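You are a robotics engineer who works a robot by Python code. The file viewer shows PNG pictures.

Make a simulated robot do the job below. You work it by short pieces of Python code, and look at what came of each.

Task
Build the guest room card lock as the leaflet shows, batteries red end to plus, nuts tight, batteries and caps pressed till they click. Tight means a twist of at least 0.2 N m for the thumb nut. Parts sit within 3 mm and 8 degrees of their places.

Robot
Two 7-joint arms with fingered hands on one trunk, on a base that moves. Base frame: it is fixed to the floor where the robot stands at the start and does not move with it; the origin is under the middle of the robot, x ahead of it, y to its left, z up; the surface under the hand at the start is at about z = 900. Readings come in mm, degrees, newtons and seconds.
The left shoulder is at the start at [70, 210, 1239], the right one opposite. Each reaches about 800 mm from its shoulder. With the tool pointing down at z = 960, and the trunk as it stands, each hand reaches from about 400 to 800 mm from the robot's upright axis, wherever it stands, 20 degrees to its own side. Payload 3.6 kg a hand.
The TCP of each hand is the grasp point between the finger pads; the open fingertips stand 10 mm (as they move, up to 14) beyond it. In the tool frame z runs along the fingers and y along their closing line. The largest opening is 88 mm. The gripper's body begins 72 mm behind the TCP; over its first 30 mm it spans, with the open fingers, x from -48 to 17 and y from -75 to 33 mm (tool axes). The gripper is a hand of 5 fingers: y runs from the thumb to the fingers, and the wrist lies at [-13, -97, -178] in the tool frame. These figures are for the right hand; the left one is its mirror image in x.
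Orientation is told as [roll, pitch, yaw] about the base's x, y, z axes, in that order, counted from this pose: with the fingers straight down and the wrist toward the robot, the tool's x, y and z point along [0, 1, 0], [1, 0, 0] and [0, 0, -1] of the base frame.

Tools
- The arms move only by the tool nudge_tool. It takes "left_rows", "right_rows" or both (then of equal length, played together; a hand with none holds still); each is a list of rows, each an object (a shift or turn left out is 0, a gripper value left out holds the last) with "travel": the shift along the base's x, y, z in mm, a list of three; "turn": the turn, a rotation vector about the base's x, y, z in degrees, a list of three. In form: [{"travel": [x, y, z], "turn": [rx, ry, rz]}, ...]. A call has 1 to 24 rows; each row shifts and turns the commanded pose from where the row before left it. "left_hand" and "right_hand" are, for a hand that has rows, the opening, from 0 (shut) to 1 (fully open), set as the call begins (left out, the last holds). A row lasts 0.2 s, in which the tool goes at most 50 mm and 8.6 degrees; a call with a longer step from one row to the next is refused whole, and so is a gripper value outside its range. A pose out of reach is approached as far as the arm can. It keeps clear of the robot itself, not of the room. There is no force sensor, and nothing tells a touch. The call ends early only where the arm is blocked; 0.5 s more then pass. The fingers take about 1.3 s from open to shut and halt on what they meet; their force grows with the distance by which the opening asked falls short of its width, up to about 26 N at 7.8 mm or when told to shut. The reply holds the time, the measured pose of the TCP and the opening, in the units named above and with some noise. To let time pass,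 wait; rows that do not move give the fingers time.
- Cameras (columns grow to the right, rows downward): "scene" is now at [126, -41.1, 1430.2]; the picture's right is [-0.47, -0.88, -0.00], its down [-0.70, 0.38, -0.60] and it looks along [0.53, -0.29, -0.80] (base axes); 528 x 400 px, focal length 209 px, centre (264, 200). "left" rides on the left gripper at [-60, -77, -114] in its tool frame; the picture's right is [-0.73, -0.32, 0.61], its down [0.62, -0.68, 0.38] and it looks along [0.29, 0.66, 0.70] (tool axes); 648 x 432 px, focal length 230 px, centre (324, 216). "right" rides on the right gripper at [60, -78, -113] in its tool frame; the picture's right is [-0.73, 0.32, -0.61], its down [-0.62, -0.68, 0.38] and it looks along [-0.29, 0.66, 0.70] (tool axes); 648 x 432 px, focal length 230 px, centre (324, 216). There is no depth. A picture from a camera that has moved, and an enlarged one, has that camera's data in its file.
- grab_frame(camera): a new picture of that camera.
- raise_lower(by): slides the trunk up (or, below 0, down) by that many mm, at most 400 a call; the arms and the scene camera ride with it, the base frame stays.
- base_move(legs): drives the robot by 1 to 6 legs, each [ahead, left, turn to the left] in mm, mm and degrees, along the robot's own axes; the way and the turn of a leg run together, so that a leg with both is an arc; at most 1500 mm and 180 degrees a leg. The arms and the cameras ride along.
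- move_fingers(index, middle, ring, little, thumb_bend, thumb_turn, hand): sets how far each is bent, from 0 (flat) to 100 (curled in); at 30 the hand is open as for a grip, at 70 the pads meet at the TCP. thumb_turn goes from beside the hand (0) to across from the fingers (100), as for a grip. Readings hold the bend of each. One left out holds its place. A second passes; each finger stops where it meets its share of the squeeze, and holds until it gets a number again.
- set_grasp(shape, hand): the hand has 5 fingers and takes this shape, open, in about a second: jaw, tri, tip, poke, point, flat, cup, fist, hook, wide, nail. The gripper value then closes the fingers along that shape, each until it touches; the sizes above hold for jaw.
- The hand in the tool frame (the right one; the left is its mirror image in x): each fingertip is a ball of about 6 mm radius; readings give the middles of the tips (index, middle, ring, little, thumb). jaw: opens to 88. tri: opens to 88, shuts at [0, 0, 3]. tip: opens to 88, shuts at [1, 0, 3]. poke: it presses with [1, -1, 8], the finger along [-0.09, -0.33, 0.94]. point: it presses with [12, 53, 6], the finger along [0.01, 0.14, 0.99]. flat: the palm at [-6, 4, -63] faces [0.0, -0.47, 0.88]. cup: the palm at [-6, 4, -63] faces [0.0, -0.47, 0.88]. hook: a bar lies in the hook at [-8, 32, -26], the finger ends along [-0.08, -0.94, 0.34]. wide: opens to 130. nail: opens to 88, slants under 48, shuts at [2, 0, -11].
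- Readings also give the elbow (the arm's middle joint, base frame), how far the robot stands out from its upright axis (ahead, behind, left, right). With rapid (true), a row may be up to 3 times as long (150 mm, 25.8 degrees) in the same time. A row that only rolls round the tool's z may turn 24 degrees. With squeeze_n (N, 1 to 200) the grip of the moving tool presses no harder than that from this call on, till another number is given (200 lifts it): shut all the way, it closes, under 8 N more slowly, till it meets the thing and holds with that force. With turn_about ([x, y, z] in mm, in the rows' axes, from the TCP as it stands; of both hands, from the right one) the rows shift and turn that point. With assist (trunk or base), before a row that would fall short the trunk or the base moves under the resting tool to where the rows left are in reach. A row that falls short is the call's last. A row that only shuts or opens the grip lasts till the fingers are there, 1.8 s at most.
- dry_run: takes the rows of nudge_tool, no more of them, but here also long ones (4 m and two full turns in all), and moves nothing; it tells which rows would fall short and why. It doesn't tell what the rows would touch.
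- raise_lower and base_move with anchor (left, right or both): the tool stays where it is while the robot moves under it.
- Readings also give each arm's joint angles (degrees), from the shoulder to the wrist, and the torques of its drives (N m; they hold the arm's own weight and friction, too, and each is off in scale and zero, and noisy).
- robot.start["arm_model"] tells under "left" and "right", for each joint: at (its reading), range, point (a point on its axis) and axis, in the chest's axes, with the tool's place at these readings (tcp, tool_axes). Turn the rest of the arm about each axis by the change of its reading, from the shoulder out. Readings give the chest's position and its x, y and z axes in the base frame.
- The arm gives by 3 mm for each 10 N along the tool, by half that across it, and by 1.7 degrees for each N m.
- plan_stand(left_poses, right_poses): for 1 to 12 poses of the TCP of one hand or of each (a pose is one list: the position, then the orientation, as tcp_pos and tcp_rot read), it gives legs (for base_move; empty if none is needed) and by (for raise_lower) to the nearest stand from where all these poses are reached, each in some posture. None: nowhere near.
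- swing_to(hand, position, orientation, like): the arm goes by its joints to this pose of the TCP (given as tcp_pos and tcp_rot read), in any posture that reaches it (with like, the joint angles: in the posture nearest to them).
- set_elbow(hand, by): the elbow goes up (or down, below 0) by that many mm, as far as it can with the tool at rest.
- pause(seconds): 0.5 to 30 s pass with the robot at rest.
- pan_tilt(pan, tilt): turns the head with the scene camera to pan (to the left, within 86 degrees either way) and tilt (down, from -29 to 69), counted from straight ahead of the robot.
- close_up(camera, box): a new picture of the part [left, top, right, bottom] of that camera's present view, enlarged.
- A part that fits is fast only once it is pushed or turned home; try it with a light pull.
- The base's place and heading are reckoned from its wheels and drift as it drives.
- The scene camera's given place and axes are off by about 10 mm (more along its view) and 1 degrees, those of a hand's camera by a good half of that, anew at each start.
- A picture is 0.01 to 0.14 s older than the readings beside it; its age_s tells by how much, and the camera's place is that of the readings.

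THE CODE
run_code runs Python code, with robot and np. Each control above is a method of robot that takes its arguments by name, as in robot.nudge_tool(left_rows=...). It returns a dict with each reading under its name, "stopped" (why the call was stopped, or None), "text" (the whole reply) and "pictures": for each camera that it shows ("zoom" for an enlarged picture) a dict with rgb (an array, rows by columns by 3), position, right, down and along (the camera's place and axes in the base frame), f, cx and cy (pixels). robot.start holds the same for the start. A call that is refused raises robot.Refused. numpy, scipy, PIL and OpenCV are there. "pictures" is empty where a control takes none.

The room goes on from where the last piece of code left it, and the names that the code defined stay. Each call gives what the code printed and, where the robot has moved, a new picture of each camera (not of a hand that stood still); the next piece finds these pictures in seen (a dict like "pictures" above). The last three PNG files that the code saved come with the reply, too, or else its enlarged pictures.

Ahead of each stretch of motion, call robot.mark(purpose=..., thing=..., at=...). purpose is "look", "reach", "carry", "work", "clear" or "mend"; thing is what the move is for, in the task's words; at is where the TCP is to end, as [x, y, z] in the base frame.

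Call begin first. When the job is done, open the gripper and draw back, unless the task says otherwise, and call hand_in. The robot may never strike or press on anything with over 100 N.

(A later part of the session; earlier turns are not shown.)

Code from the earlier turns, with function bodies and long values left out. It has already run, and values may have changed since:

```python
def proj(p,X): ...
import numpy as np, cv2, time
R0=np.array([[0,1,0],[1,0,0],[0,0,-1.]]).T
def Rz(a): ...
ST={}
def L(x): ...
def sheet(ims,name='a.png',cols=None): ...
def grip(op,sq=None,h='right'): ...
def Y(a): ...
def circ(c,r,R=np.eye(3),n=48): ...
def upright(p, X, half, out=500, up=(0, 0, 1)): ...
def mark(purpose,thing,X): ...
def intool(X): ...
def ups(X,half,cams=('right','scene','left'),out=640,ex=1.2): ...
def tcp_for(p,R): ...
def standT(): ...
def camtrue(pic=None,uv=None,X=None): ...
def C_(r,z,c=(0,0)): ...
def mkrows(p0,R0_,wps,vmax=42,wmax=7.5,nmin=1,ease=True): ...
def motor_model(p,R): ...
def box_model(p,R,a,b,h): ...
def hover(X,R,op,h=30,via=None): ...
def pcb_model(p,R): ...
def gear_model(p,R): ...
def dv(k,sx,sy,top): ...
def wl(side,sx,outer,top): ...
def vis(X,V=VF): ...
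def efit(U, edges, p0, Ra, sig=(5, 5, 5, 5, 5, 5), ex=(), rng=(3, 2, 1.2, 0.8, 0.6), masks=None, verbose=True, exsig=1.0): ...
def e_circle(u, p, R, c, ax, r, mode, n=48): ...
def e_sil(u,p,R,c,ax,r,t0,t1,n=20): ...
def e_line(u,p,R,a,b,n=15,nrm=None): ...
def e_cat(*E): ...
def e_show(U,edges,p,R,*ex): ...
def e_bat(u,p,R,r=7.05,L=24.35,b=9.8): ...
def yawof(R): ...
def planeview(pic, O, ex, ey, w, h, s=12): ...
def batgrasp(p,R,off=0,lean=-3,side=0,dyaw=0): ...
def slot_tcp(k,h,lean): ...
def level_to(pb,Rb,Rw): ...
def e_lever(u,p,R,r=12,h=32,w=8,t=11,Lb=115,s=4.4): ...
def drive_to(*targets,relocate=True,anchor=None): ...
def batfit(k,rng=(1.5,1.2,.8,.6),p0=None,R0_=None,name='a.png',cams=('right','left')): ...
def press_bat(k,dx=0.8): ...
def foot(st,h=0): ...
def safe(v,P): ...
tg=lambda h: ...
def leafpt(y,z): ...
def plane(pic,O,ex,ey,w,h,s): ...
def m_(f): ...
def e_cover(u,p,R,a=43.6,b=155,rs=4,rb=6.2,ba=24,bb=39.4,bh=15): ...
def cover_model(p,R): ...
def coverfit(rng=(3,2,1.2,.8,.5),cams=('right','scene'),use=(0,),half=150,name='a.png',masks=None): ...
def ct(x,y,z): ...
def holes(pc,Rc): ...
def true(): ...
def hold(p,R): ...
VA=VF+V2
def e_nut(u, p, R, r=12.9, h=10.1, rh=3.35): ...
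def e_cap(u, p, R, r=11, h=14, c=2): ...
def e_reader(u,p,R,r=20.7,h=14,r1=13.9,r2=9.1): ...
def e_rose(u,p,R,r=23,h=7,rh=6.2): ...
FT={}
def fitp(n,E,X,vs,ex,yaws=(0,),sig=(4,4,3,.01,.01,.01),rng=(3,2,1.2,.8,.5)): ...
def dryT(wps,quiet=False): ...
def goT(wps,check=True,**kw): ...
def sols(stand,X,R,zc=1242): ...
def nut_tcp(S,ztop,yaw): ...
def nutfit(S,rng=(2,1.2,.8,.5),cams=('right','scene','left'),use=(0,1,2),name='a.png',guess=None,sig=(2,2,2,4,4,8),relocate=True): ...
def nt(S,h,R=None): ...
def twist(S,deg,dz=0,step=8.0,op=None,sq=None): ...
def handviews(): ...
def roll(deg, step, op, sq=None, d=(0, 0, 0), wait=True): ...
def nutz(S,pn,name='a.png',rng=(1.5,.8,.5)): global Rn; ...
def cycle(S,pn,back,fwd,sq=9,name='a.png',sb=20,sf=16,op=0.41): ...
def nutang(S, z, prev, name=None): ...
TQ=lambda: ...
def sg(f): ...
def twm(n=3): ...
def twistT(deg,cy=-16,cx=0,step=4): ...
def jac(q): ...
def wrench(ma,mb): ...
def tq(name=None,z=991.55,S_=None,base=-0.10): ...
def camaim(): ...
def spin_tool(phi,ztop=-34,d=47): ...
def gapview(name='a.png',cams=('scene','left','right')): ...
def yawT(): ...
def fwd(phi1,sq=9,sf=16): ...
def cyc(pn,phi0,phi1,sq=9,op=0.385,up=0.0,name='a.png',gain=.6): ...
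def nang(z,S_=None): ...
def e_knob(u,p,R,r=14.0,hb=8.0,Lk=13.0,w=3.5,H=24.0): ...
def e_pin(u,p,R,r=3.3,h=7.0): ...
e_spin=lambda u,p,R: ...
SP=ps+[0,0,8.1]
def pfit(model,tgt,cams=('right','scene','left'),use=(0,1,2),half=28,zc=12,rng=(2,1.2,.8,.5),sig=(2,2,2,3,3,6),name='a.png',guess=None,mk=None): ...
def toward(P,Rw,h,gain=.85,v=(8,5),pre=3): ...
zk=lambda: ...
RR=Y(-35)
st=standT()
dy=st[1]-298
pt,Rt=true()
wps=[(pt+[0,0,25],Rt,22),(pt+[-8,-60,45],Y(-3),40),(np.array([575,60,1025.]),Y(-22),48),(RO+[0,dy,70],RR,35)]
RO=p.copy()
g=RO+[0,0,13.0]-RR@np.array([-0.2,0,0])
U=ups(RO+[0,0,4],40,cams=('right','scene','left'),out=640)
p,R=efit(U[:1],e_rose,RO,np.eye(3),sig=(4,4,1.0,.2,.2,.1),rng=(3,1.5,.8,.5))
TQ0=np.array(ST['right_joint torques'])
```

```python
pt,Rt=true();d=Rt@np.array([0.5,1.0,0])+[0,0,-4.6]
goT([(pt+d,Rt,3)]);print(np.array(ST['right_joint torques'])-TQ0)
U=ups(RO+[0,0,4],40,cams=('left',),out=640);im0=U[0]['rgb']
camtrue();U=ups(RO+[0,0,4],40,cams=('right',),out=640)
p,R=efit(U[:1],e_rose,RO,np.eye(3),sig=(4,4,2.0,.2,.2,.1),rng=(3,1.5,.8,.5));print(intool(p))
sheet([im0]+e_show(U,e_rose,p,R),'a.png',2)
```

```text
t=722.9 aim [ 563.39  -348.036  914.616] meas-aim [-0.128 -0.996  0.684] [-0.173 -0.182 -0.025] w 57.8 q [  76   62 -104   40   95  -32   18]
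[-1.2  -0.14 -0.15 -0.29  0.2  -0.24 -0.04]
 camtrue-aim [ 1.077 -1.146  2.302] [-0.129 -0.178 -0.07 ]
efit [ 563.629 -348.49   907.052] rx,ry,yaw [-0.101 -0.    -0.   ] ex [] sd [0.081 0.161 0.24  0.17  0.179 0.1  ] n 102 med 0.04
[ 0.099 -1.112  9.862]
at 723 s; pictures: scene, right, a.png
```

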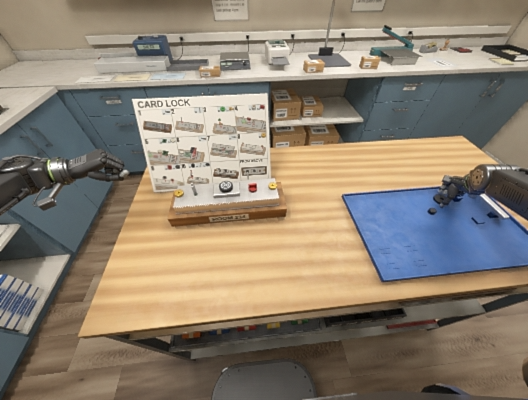

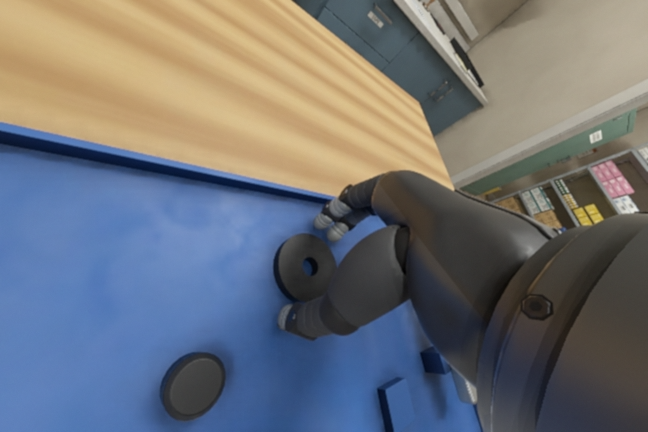

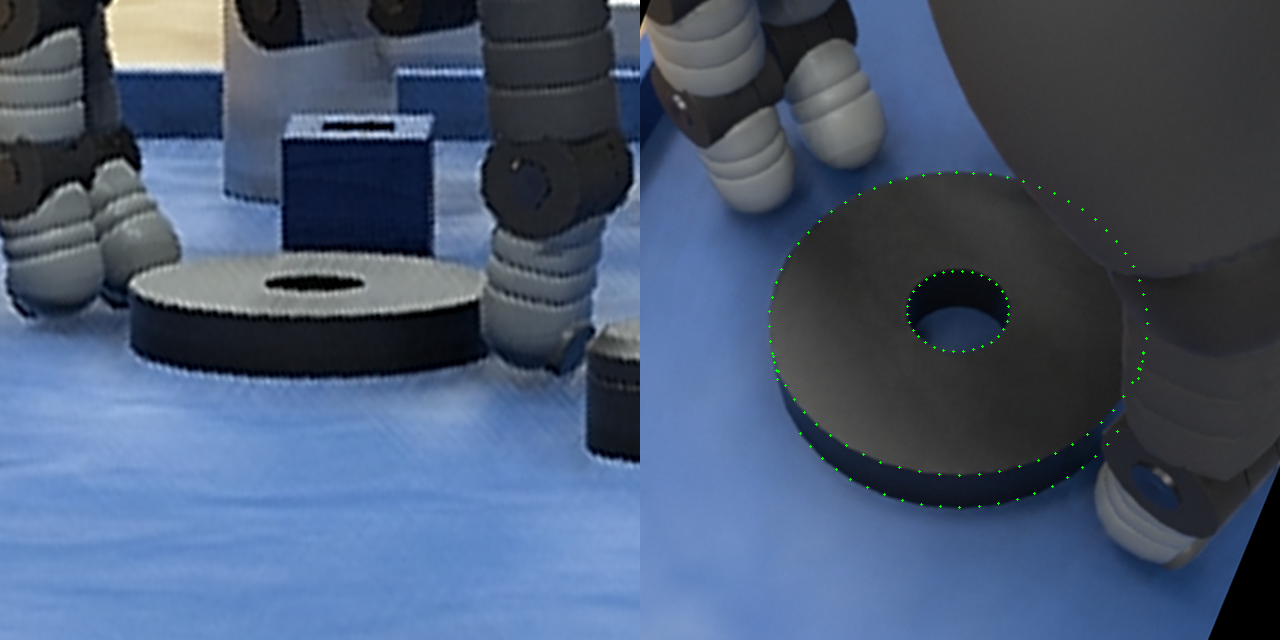

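```python
grip(0,8)
mark('carry','rose',[608.4,464.5,988])
pt,Rt=true()
goT([(pt+[0,0,14],Rt,8),(pt+[0,4,42],Rt,20)])
camtrue();pt2,Rt2=true()
U=ups(pt2+[0,0,-6],36,cams=('right','scene','left'),out=640)
p,R=efit(U[:1],e_rose,pt2+[0,0,-10],np.eye(3),sig=(3,3,2,5,5,.1),rng=(3,1.5,.8,.5))
sheet(e_show(U,e_rose,p,R),'a.png',3);print(p,intool(p),R[:,2],ST['right_fingertips']);hold(p,R)
```

```text
grip w 43.1 tips [[6.9, 28.6, 3.7], [-6.9, 27.4, 2.6], [-21.2, -6.1, -47.3], [-30.0, -6.7, -52.1], [-0.9, -27.6, 2.6]] err [ 0.022 -3.097  1.096]
t=725.6 aim [ 564.467 -345.182  958.917] meas-aim [-0.858  0.614 -1.917] [0.209 0.185 0.045] w 40.1 q [  83   66 -104   49   87  -38   24]
 camtrue-aim [-0.589  1.062 -2.506] [0.203 0.15  0.095]
efit [ 565.628 -344.281  947.321] rx,ry,yaw [1.269 0.257 0.003] ex [] sd [0.132 0.246 0.34  0.315 0.416 0.1  ] n 100 med 0.05
[ 565.628 -344.281  947.321] [0.864 1.54  9.089] [ 0.004 -0.022  1.   ] [[8.0, 26.8, 3.1], [-6.6, 26.9, 3.2], [-20.6, -5.0, -54.7], [-30.0, -6.3, -57.7], [0.0, -25.0, 2.0]]
at 726 s; pictures: scene, right, a.png
```

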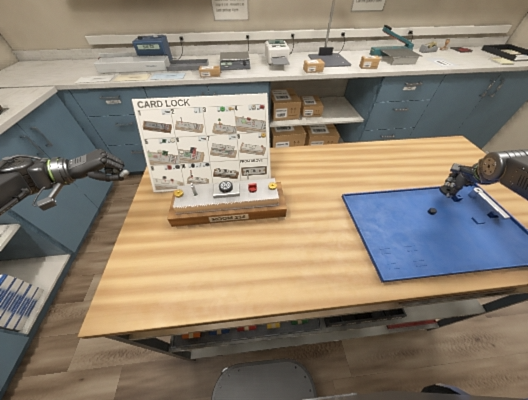

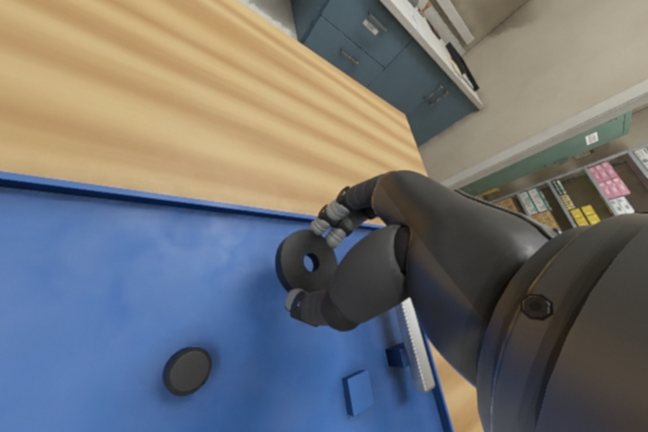

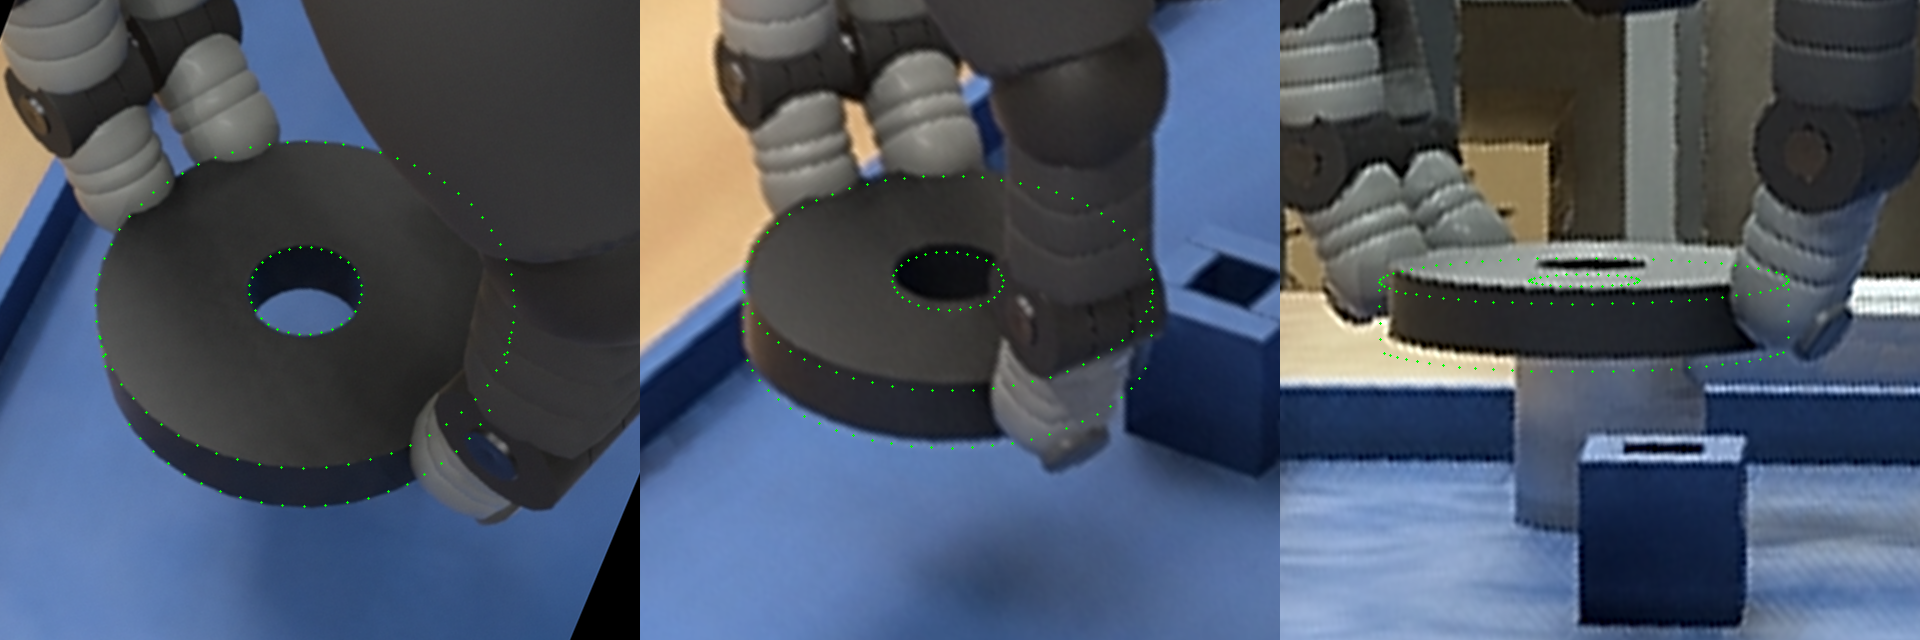

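```python
g,RP=tcp_for(SP+[0,0,5],Rz(70));print(g,yawof(RP@R0.T))
wps=[(np.array([566,-150,1005.]),Y(-22),42),(np.array([585,220,1058.]),Y(12),48),(np.array([604,430,1068.]),RP,35),(g+[0,-1,16],RP,20),(g,RP,9)]
goT(wps)
mkS=[circ(SP,3)]
p,R=pfit(e_rose,SP,half=34,zc=2,sig=(2,2,2,3,3,.1),mk=mkS);hold(p,R)
```

```text
[ 607.435  462.922 1038.261] 35.214363561618676
t=731.8 aim [ 607.435  462.922 1038.261] meas-aim [ 1.114 -3.48   0.339] [ 0.25   0.134 -0.353] w 39.0 q [ 88  -4 -92  62  66 -56  38]
 loc right n 616 / 796 near 496 d [-0.125 -0.579  0.254] [-0.043  0.004  0.04 ] sd 0.06
 true-aim [ 2.036 -2.153  0.51 ] [ 0.171  0.113 -0.33 ]
efit [ 610.473  462.367 1029.505] rx,ry,yaw [-0.798  0.241 69.668] ex [] sd [0.04  0.032 0.029 0.1   0.108 0.1  ] n 337 med 0.08
part-target [ 2.085 -2.113  5.32 ] axis [-0.012  0.009  1.   ] in tool [0.848 1.594 9.282]
at 732 s; pictures: scene, right, a.png
```

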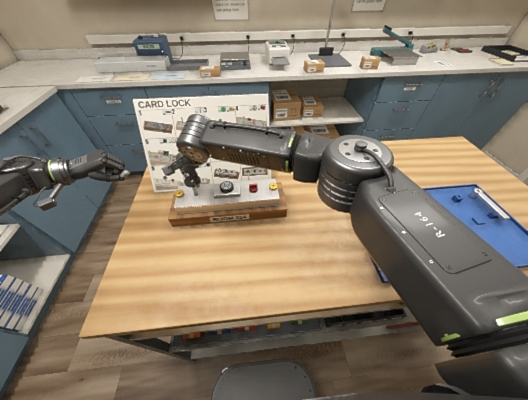

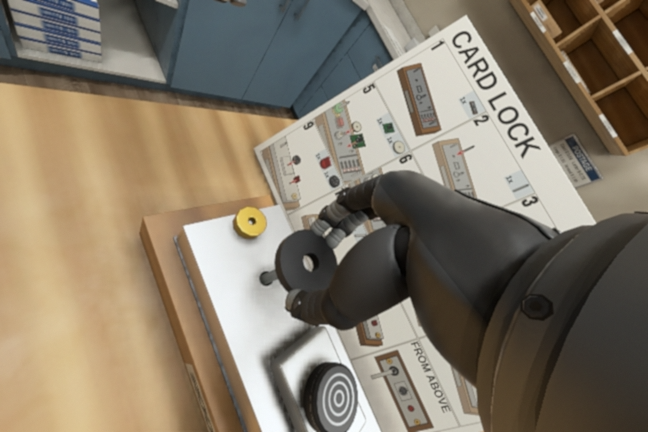

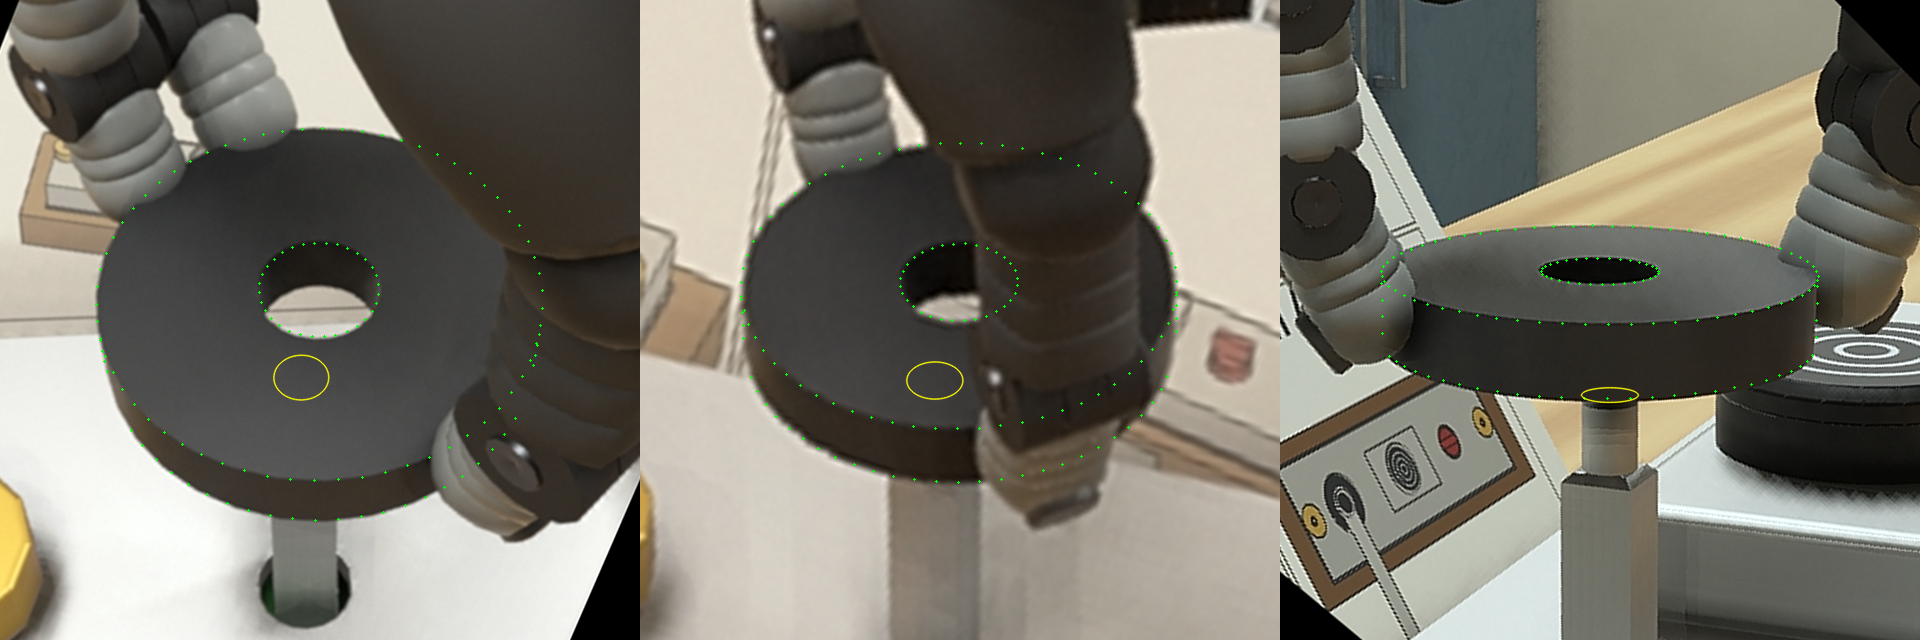

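```python
pt,Rt=true();d=(SP-p)*.9
goT([(pt+[d[0],d[1],-3.5],Rt,5),(pt+[d[0],d[1],-11.0],Rt,4)])
p,R=pfit(e_rose,SP,half=34,zc=2,sig=(2,2,2,3,3,.1),mk=mkS,rng=(1.5,.8,.5));hold(p,R);TQ0=np.array(ST['right_joint torques'])
def e_sq(u,p,R,w=4.0,z0=-36,z1=-11):
    c=R.T@(u['position']-p);E=[];k=.25
    for s in (1,-1):
        for t in (1,-1):
            f1=s*(c[0]-s*w)>0;f2=t*(c[1]-t*w)>0
            if f1!=f2: E.append(e_line(u,p,R,[s*(w-k),t*(w-k),z0],[s*(w-k),t*(w-k),z1],16))
    return e_cat(*E)
U=ups(SP-[0,0,28],22,cams=('right','scene','left'),out=640)
sheet(e_show(U,e_sq,SP,Rz(0.5),4.0,-45,-11),'b.png',3)
```

```text
t=732.9 aim [ 607.595  462.672 1027.772] meas-aim [-0.695  1.491 -0.672] [-0.003 -0.036 -0.024] w 39.0 q [ 87  -5 -93  61  65 -55  38]
 loc right n 542 / 739 near 471 d [1.107 0.825 1.388] [ 0.053 -0.06  -0.058] sd 0.06
 true-aim [-0.326  1.712  0.207] [-0.017  0.013  0.017]
efit [ 608.321  466.037 1018.66 ] rx,ry,yaw [-0.859  0.366 69.684] ex [] sd [0.041 0.032 0.031 0.103 0.116 0.1  ] n 335 med 0.09
part-target [-0.068  1.557 -5.525] axis [-0.012  0.011  1.   ] in tool [0.866 1.669 9.335]
at 733 s; pictures: scene, right, a.png, b.png
```

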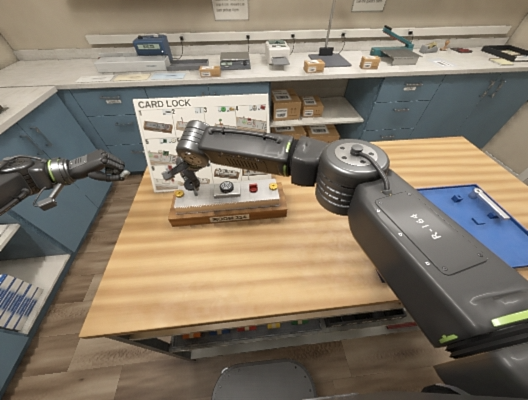

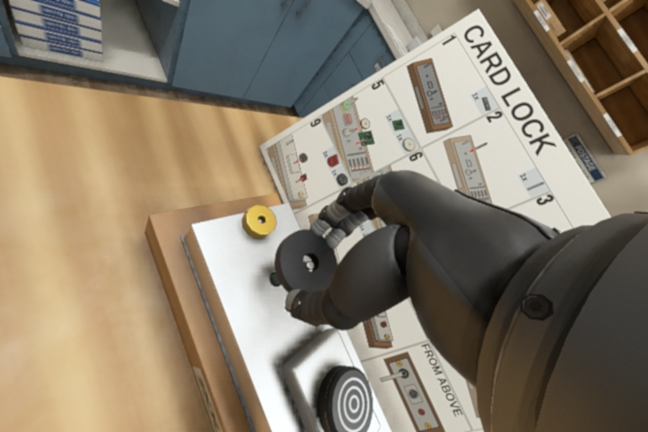

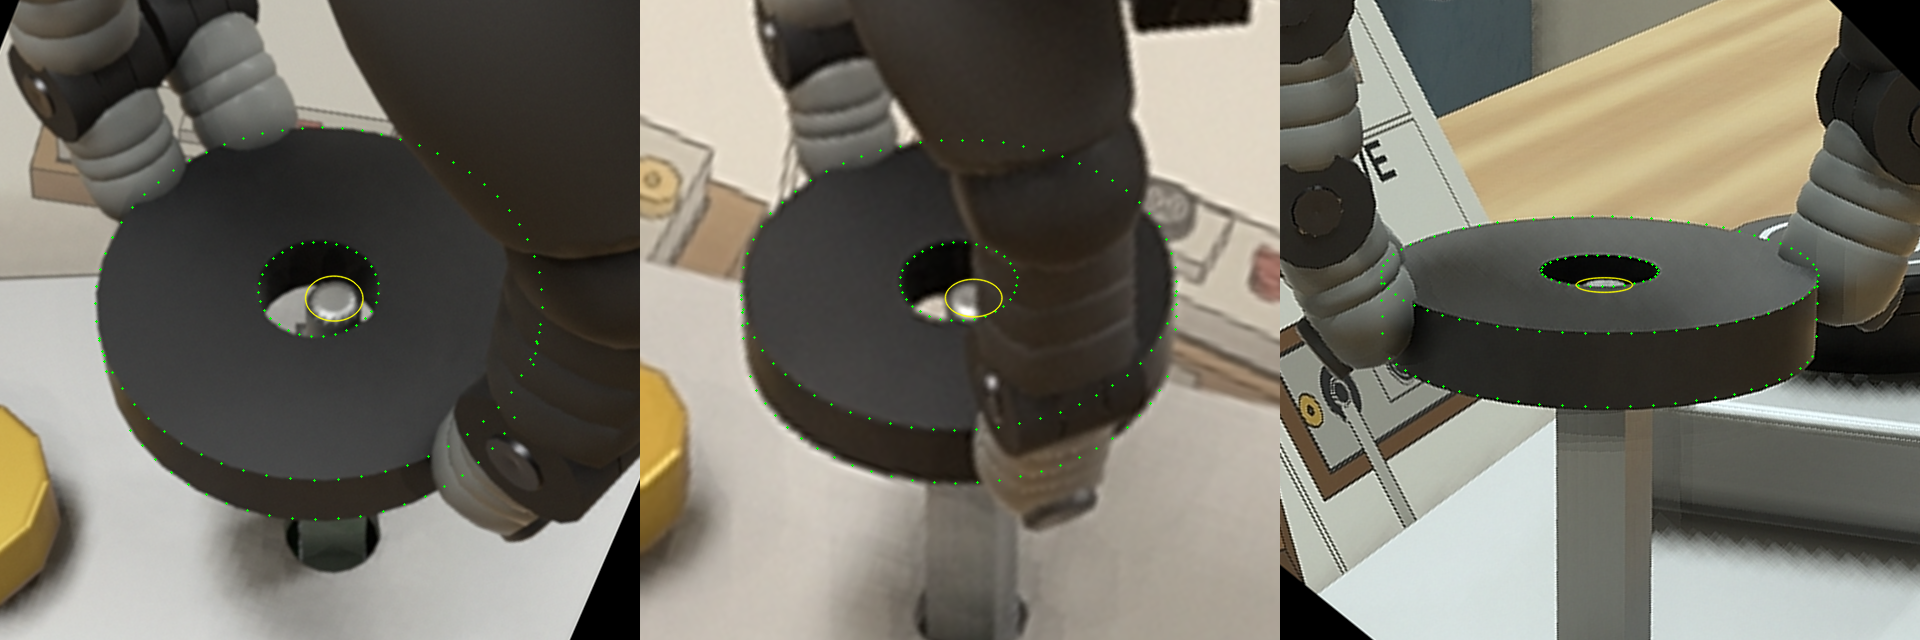

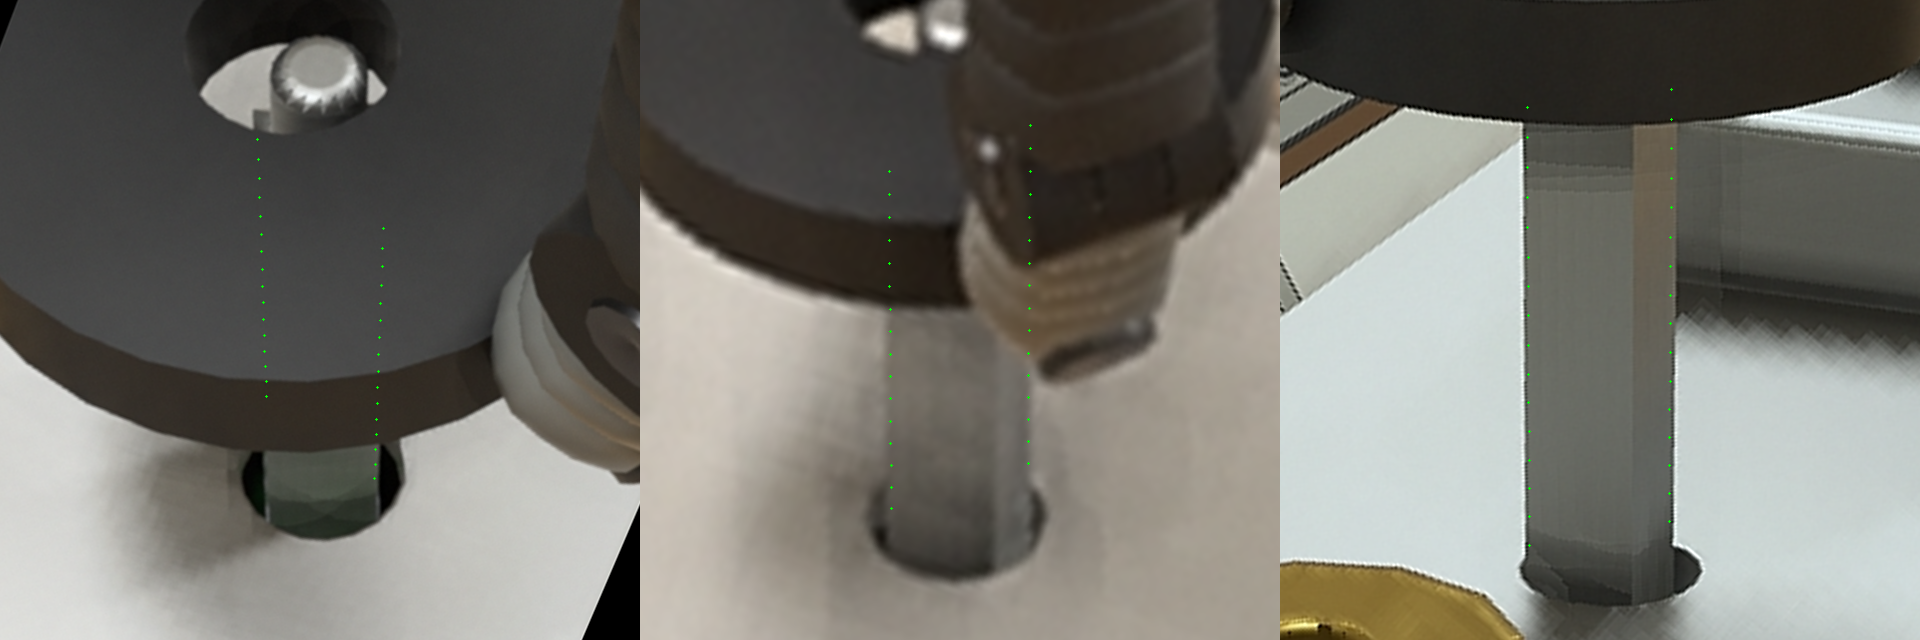

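```python
pt,Rt=true();d=(SP-p)*.85
goT([(pt+[d[0],d[1],-1.8],Rt,3)])
p,R=pfit(e_rose,SP,half=34,zc=2,sig=(2,2,2,3,3,.1),mk=mkS,rng=(1.5,.8,.5));hold(p,R)
```

```text
t=733.4 aim [ 607.327  463.061 1026.179] meas-aim [ 0.276  0.605 -0.779] [ 0.071 -0.131 -0.042] w 39.0 q [ 87  -4 -93  62  65 -55  39]
 loc right n 551 / 715 near 483 d [-0.645 -0.603 -0.134] [-0.018 -0.028  0.024] sd 0.06
 true-aim [-0.652  0.141  0.46 ] [-0.005 -0.045  0.001]
efit [ 607.729  464.819 1017.352] rx,ry,yaw [-0.905  0.31  69.685] ex [] sd [0.04  0.031 0.031 0.104 0.115 0.1  ] n 333 med 0.07
part-target [-0.66   0.338 -6.833] axis [-0.013  0.011  1.   ] in tool [0.84  1.645 9.304]
at 733 s; pictures: scene, a.png
```

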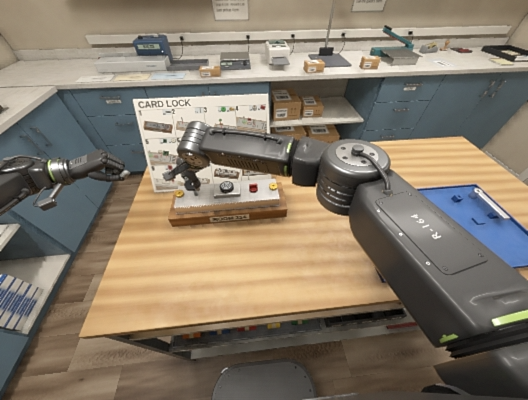

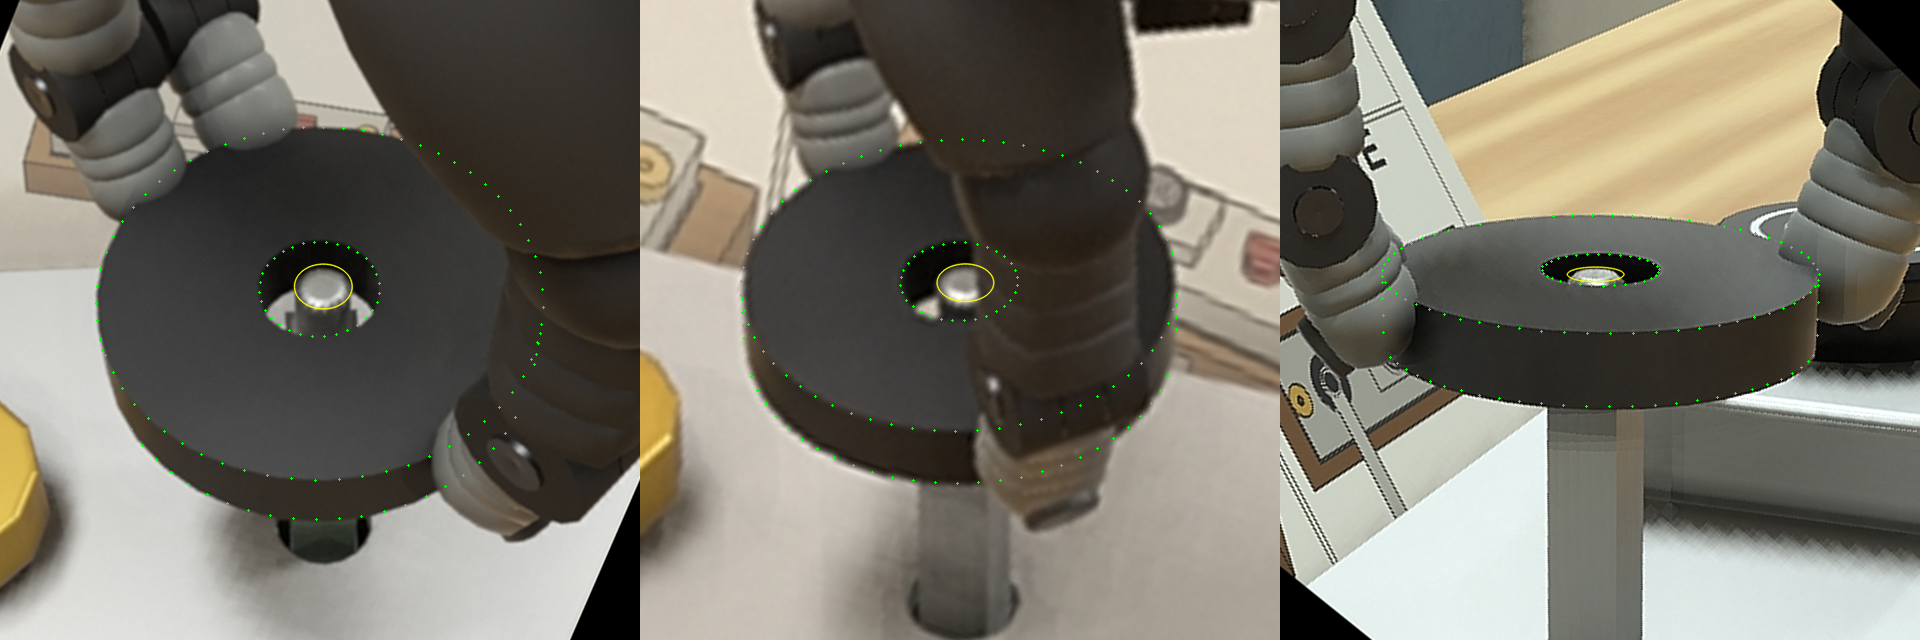

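```python
pt,Rt=true();d=(SP-p)*.9
goT([(pt+[d[0],d[1],-0.6],Rt,3),(pt+[d[0],d[1],-7.0],Rt,3)])
p,R=pfit(e_rose,SP,half=34,zc=2,sig=(2,2,2,3,3,.1),mk=mkS,rng=(2.5,1.5,.8,.5));print(np.array(ST['right_joint torques'])-TQ0)
```

```text
t=734.8 aim [ 607.269  462.897 1019.639] meas-aim [-1.219  0.968 -0.339] [ 0.019 -0.004 -0.042] w 39.1 q [ 86  -4 -93  61  65 -54  38]
 loc right n 493 / 680 near 473 d [-0.516 -0.819  0.612] [-0.061  0.027 -0.077] sd 0.07
 true-aim [-0.226 -0.013 -0.34 ] [-0.006  0.052 -0.   ]
efit [ 608.001  464.528 1010.021] rx,ry,yaw [-1.216  0.391 69.684] ex [] sd [0.04  0.031 0.031 0.109 0.113 0.1  ] n 332 med 0.09
part-target [ -0.387   0.047 -14.164] axis [-0.018  0.014  1.   ] in tool [0.912 1.59  9.292]
[-0.17 -0.18  0.32  0.    0.1   0.01 -0.02]
at 735 s; pictures: scene, right, a.png
```

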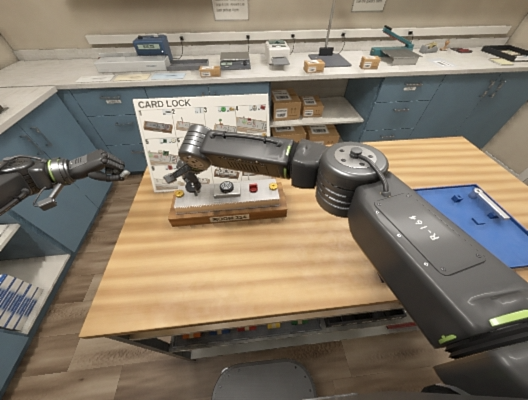

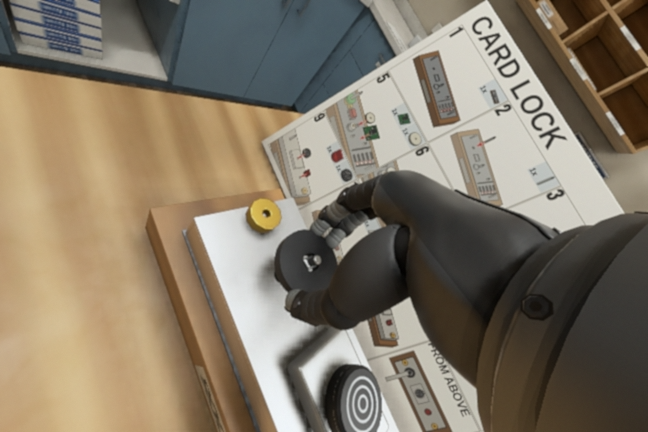

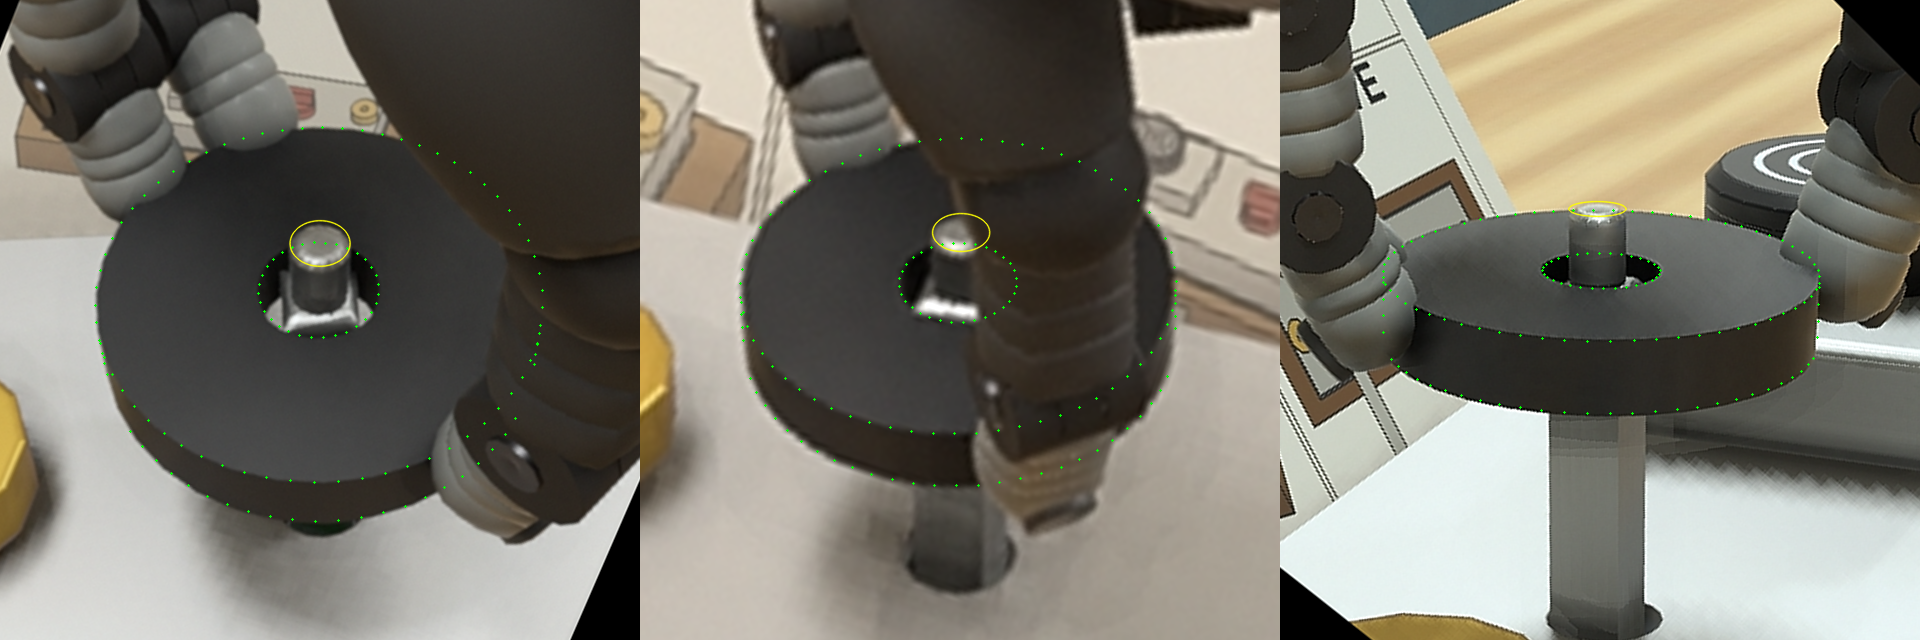

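```python
hold(p,R);pt,Rt=true();SB=np.r_[SP[:2],977.65];d=(SP-p)*.9
goT([(pt+[d[0],d[1],-4],Rt,5),(pt+[d[0],d[1],-(p[2]-977.65-3.0)],Rt,6)])
p,R=pfit(e_rose,SB,half=36,zc=2,sig=(2,2,2,3,3,.1),mk=mkS,rng=(2.5,1.5,.8,.5));print(np.array(ST['right_joint torques'])-TQ0)
```

```text
t=736.5 aim [607.392 462.842 989.928] meas-aim [ 0.215 -1.611 -0.128] [ 0.107  0.001 -0.04 ] w 39.1 q [ 83  -5 -94  60  62 -52  39]
 loc right n 440 / 593 near 432 d [-0.342 -1.468  1.473] [0.097 0.052 0.054] sd 0.09
 true-aim [ 0.327 -1.066  0.316] [ 0.048  0.006 -0.002]
efit [608.633 463.49  980.981] rx,ry,yaw [-1.096  0.246 69.684] ex [] sd [0.041 0.033 0.035 0.118 0.123 0.1  ] n 299 med 0.07
part-target [ 0.244 -0.991  3.331] axis [-0.016  0.011  1.   ] in tool [0.987 1.59  9.277]
[-0.17 -0.51  0.01  0.46  0.02 -0.01  0.02]
at 736 s; pictures: scene, right, a.png
```

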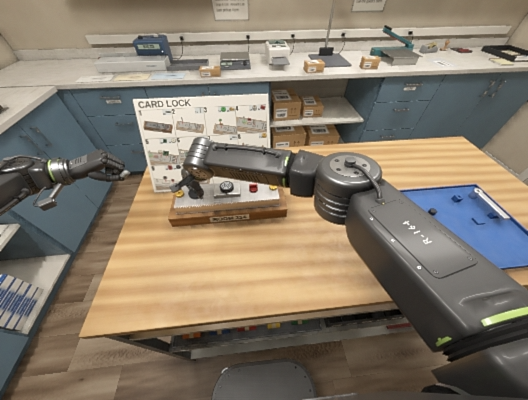

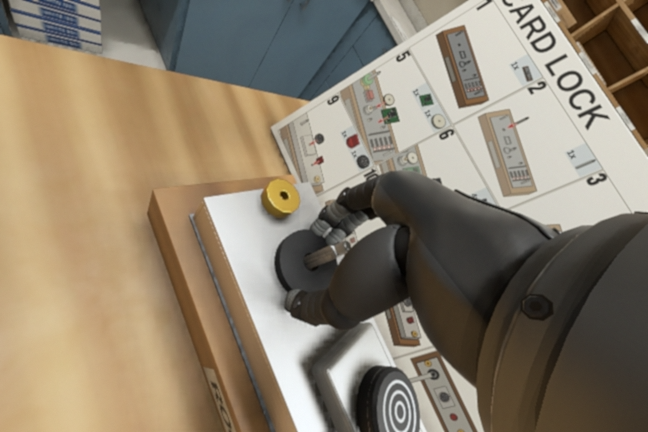

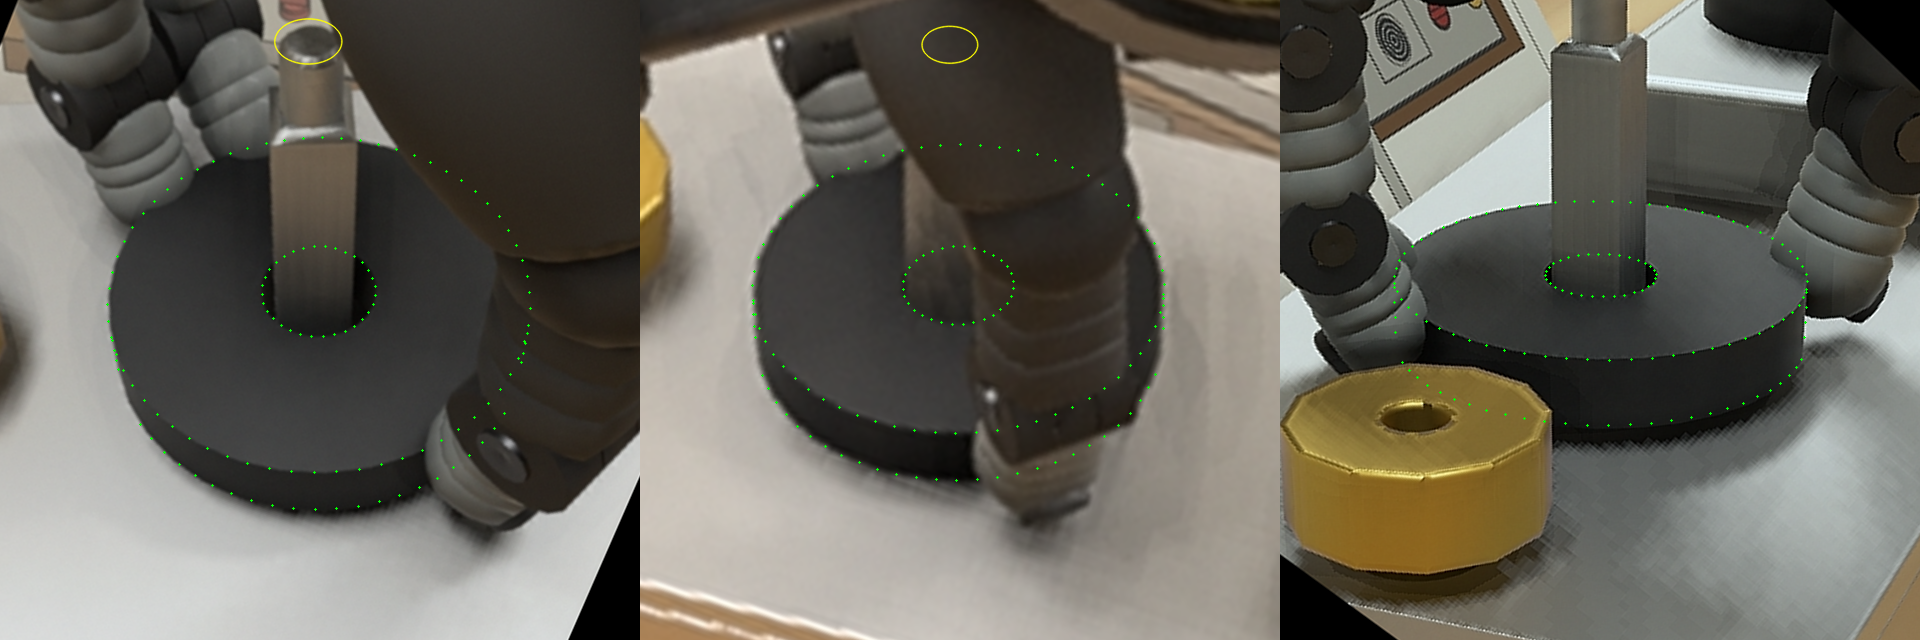

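```python
pt,Rt=true();d=(SB-p)*.6
goT([(pt+[d[0],d[1],-3.2],Rt,3)]);print(np.array(ST['right_joint torques'])-TQ0)
mark('clear','rose',pt+[0,0,60])
grip(0.60)
p,R=pfit(e_rose,SB,half=36,zc=2,sig=(2,2,2,3,3,.1),mk=mkS,rng=(2.5,1.5,.8,.5),guess=(SB,np.eye(3)));print(np.array(ST['right_joint torques'])-TQ0)
```

```text
t=737.2 aim [607.572 462.371 987.044] meas-aim [-0.664 -0.96   0.956] [ 0.059 -0.005 -0.038] w 39.1 q [ 83  -5 -94  60  62 -52  39]
[-1.15  0.95 -0.31 -0.08  0.16 -0.27 -0.05]
grip w 56.5 tips [[7.5, 31.6, 3.1], [-6.6, 32.2, 3.4], [-21.4, -6.2, -47.1], [-31.1, -7.3, -52.0], [0.2, -36.5, 2.6]] err [-0.498 -2.709  1.117]
 loc right n 427 / 571 near 424 d [ 0.737 -0.474 -0.178] [-0.006  0.029 -0.042] sd 0.1
 true-aim [-0.185 -0.816  0.367] [-0.054  0.05  -0.005]
efit [608.99  464.091 978.025] rx,ry,yaw [-0.075 -0.007  0.   ] ex [] sd [0.039 0.031 0.035 0.118 0.115 0.1  ] n 314 med 0.06
part-target [ 0.602 -0.389  0.375] axis [-0.     0.001  1.   ] in tool [1.273 2.636 9.409]
[-0.33  0.52 -0.24  0.51  0.03 -0.18  0.  ]
at 739 s; pictures: scene, right, a.png
```

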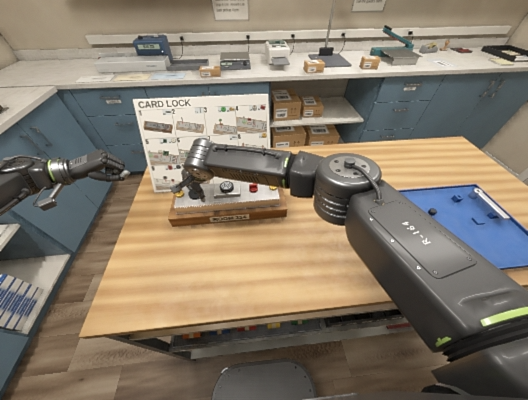

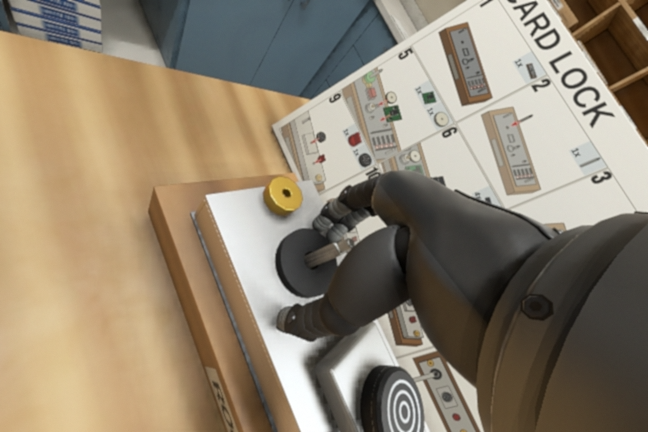

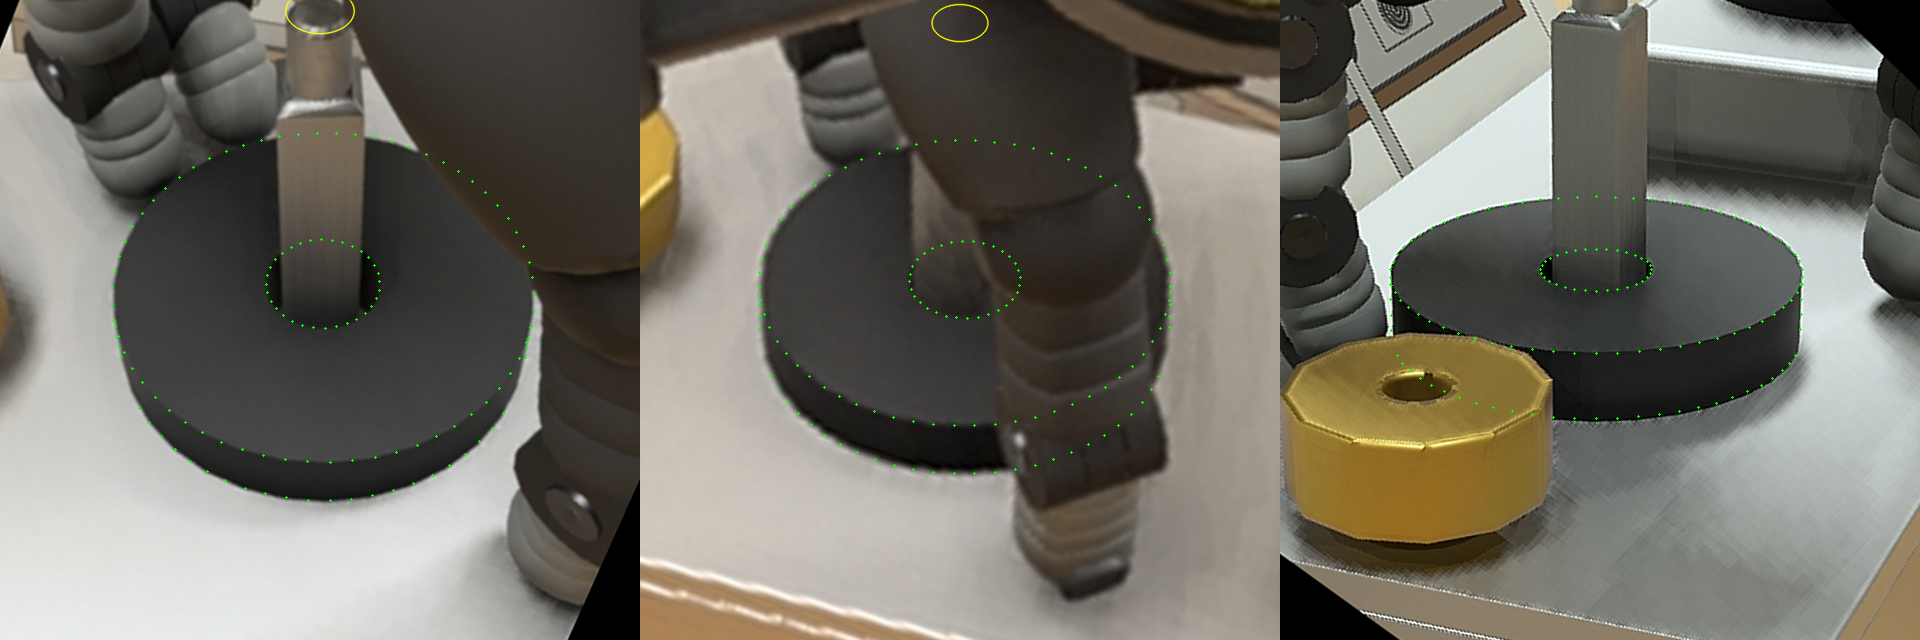

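```python
LH=np.array([571.0,-469.7,906.9]);Xc=np.array([520,-470,922.])
print(vis(Xc,VA) if False else '')
idx=[];UL=[]
for i,v in enumerate(VA):
    try:
        q=proj(v,np.array([LH,[457,-470,936]]));h,w=v['rgb'].shape[:2]
        if (q[:,0]>0).all() and (q[:,0]<w).all() and (q[:,1]>0).all() and (q[:,1]<h).all() and np.dot(LH-v['position'],v['along'])>0: idx.append(i)
    except Exception as e: pass
print(idx,[np.round(VA[i]['position']) for i in idx])
UL=[upright(VA[i],Xc,75,640) for i in idx[-6:]]
sheet(e_show(UL,e_lever,LH,np.eye(3),12,29.5,8,11,113.5,4.4),'a.png',3)
```

```text
[0, 2, 3, 5, 6, 7, 9, 18, 19, 20] [array([ 112.,  -39., 1437.]), array([ 337., -203., 1331.]), array([ 148.,   -5., 1445.]), array([ 287., -273., 1331.]), array([ 490.,  205., 1098.]), array([ 442., -384., 1231.]), array([ 150.,   -4., 1444.]), array([ 480.,  768., 1098.]), array([ 154., -142., 1444.]), array([ 496.,  278., 1097.])]
at 739 s; pictures: a.png
```

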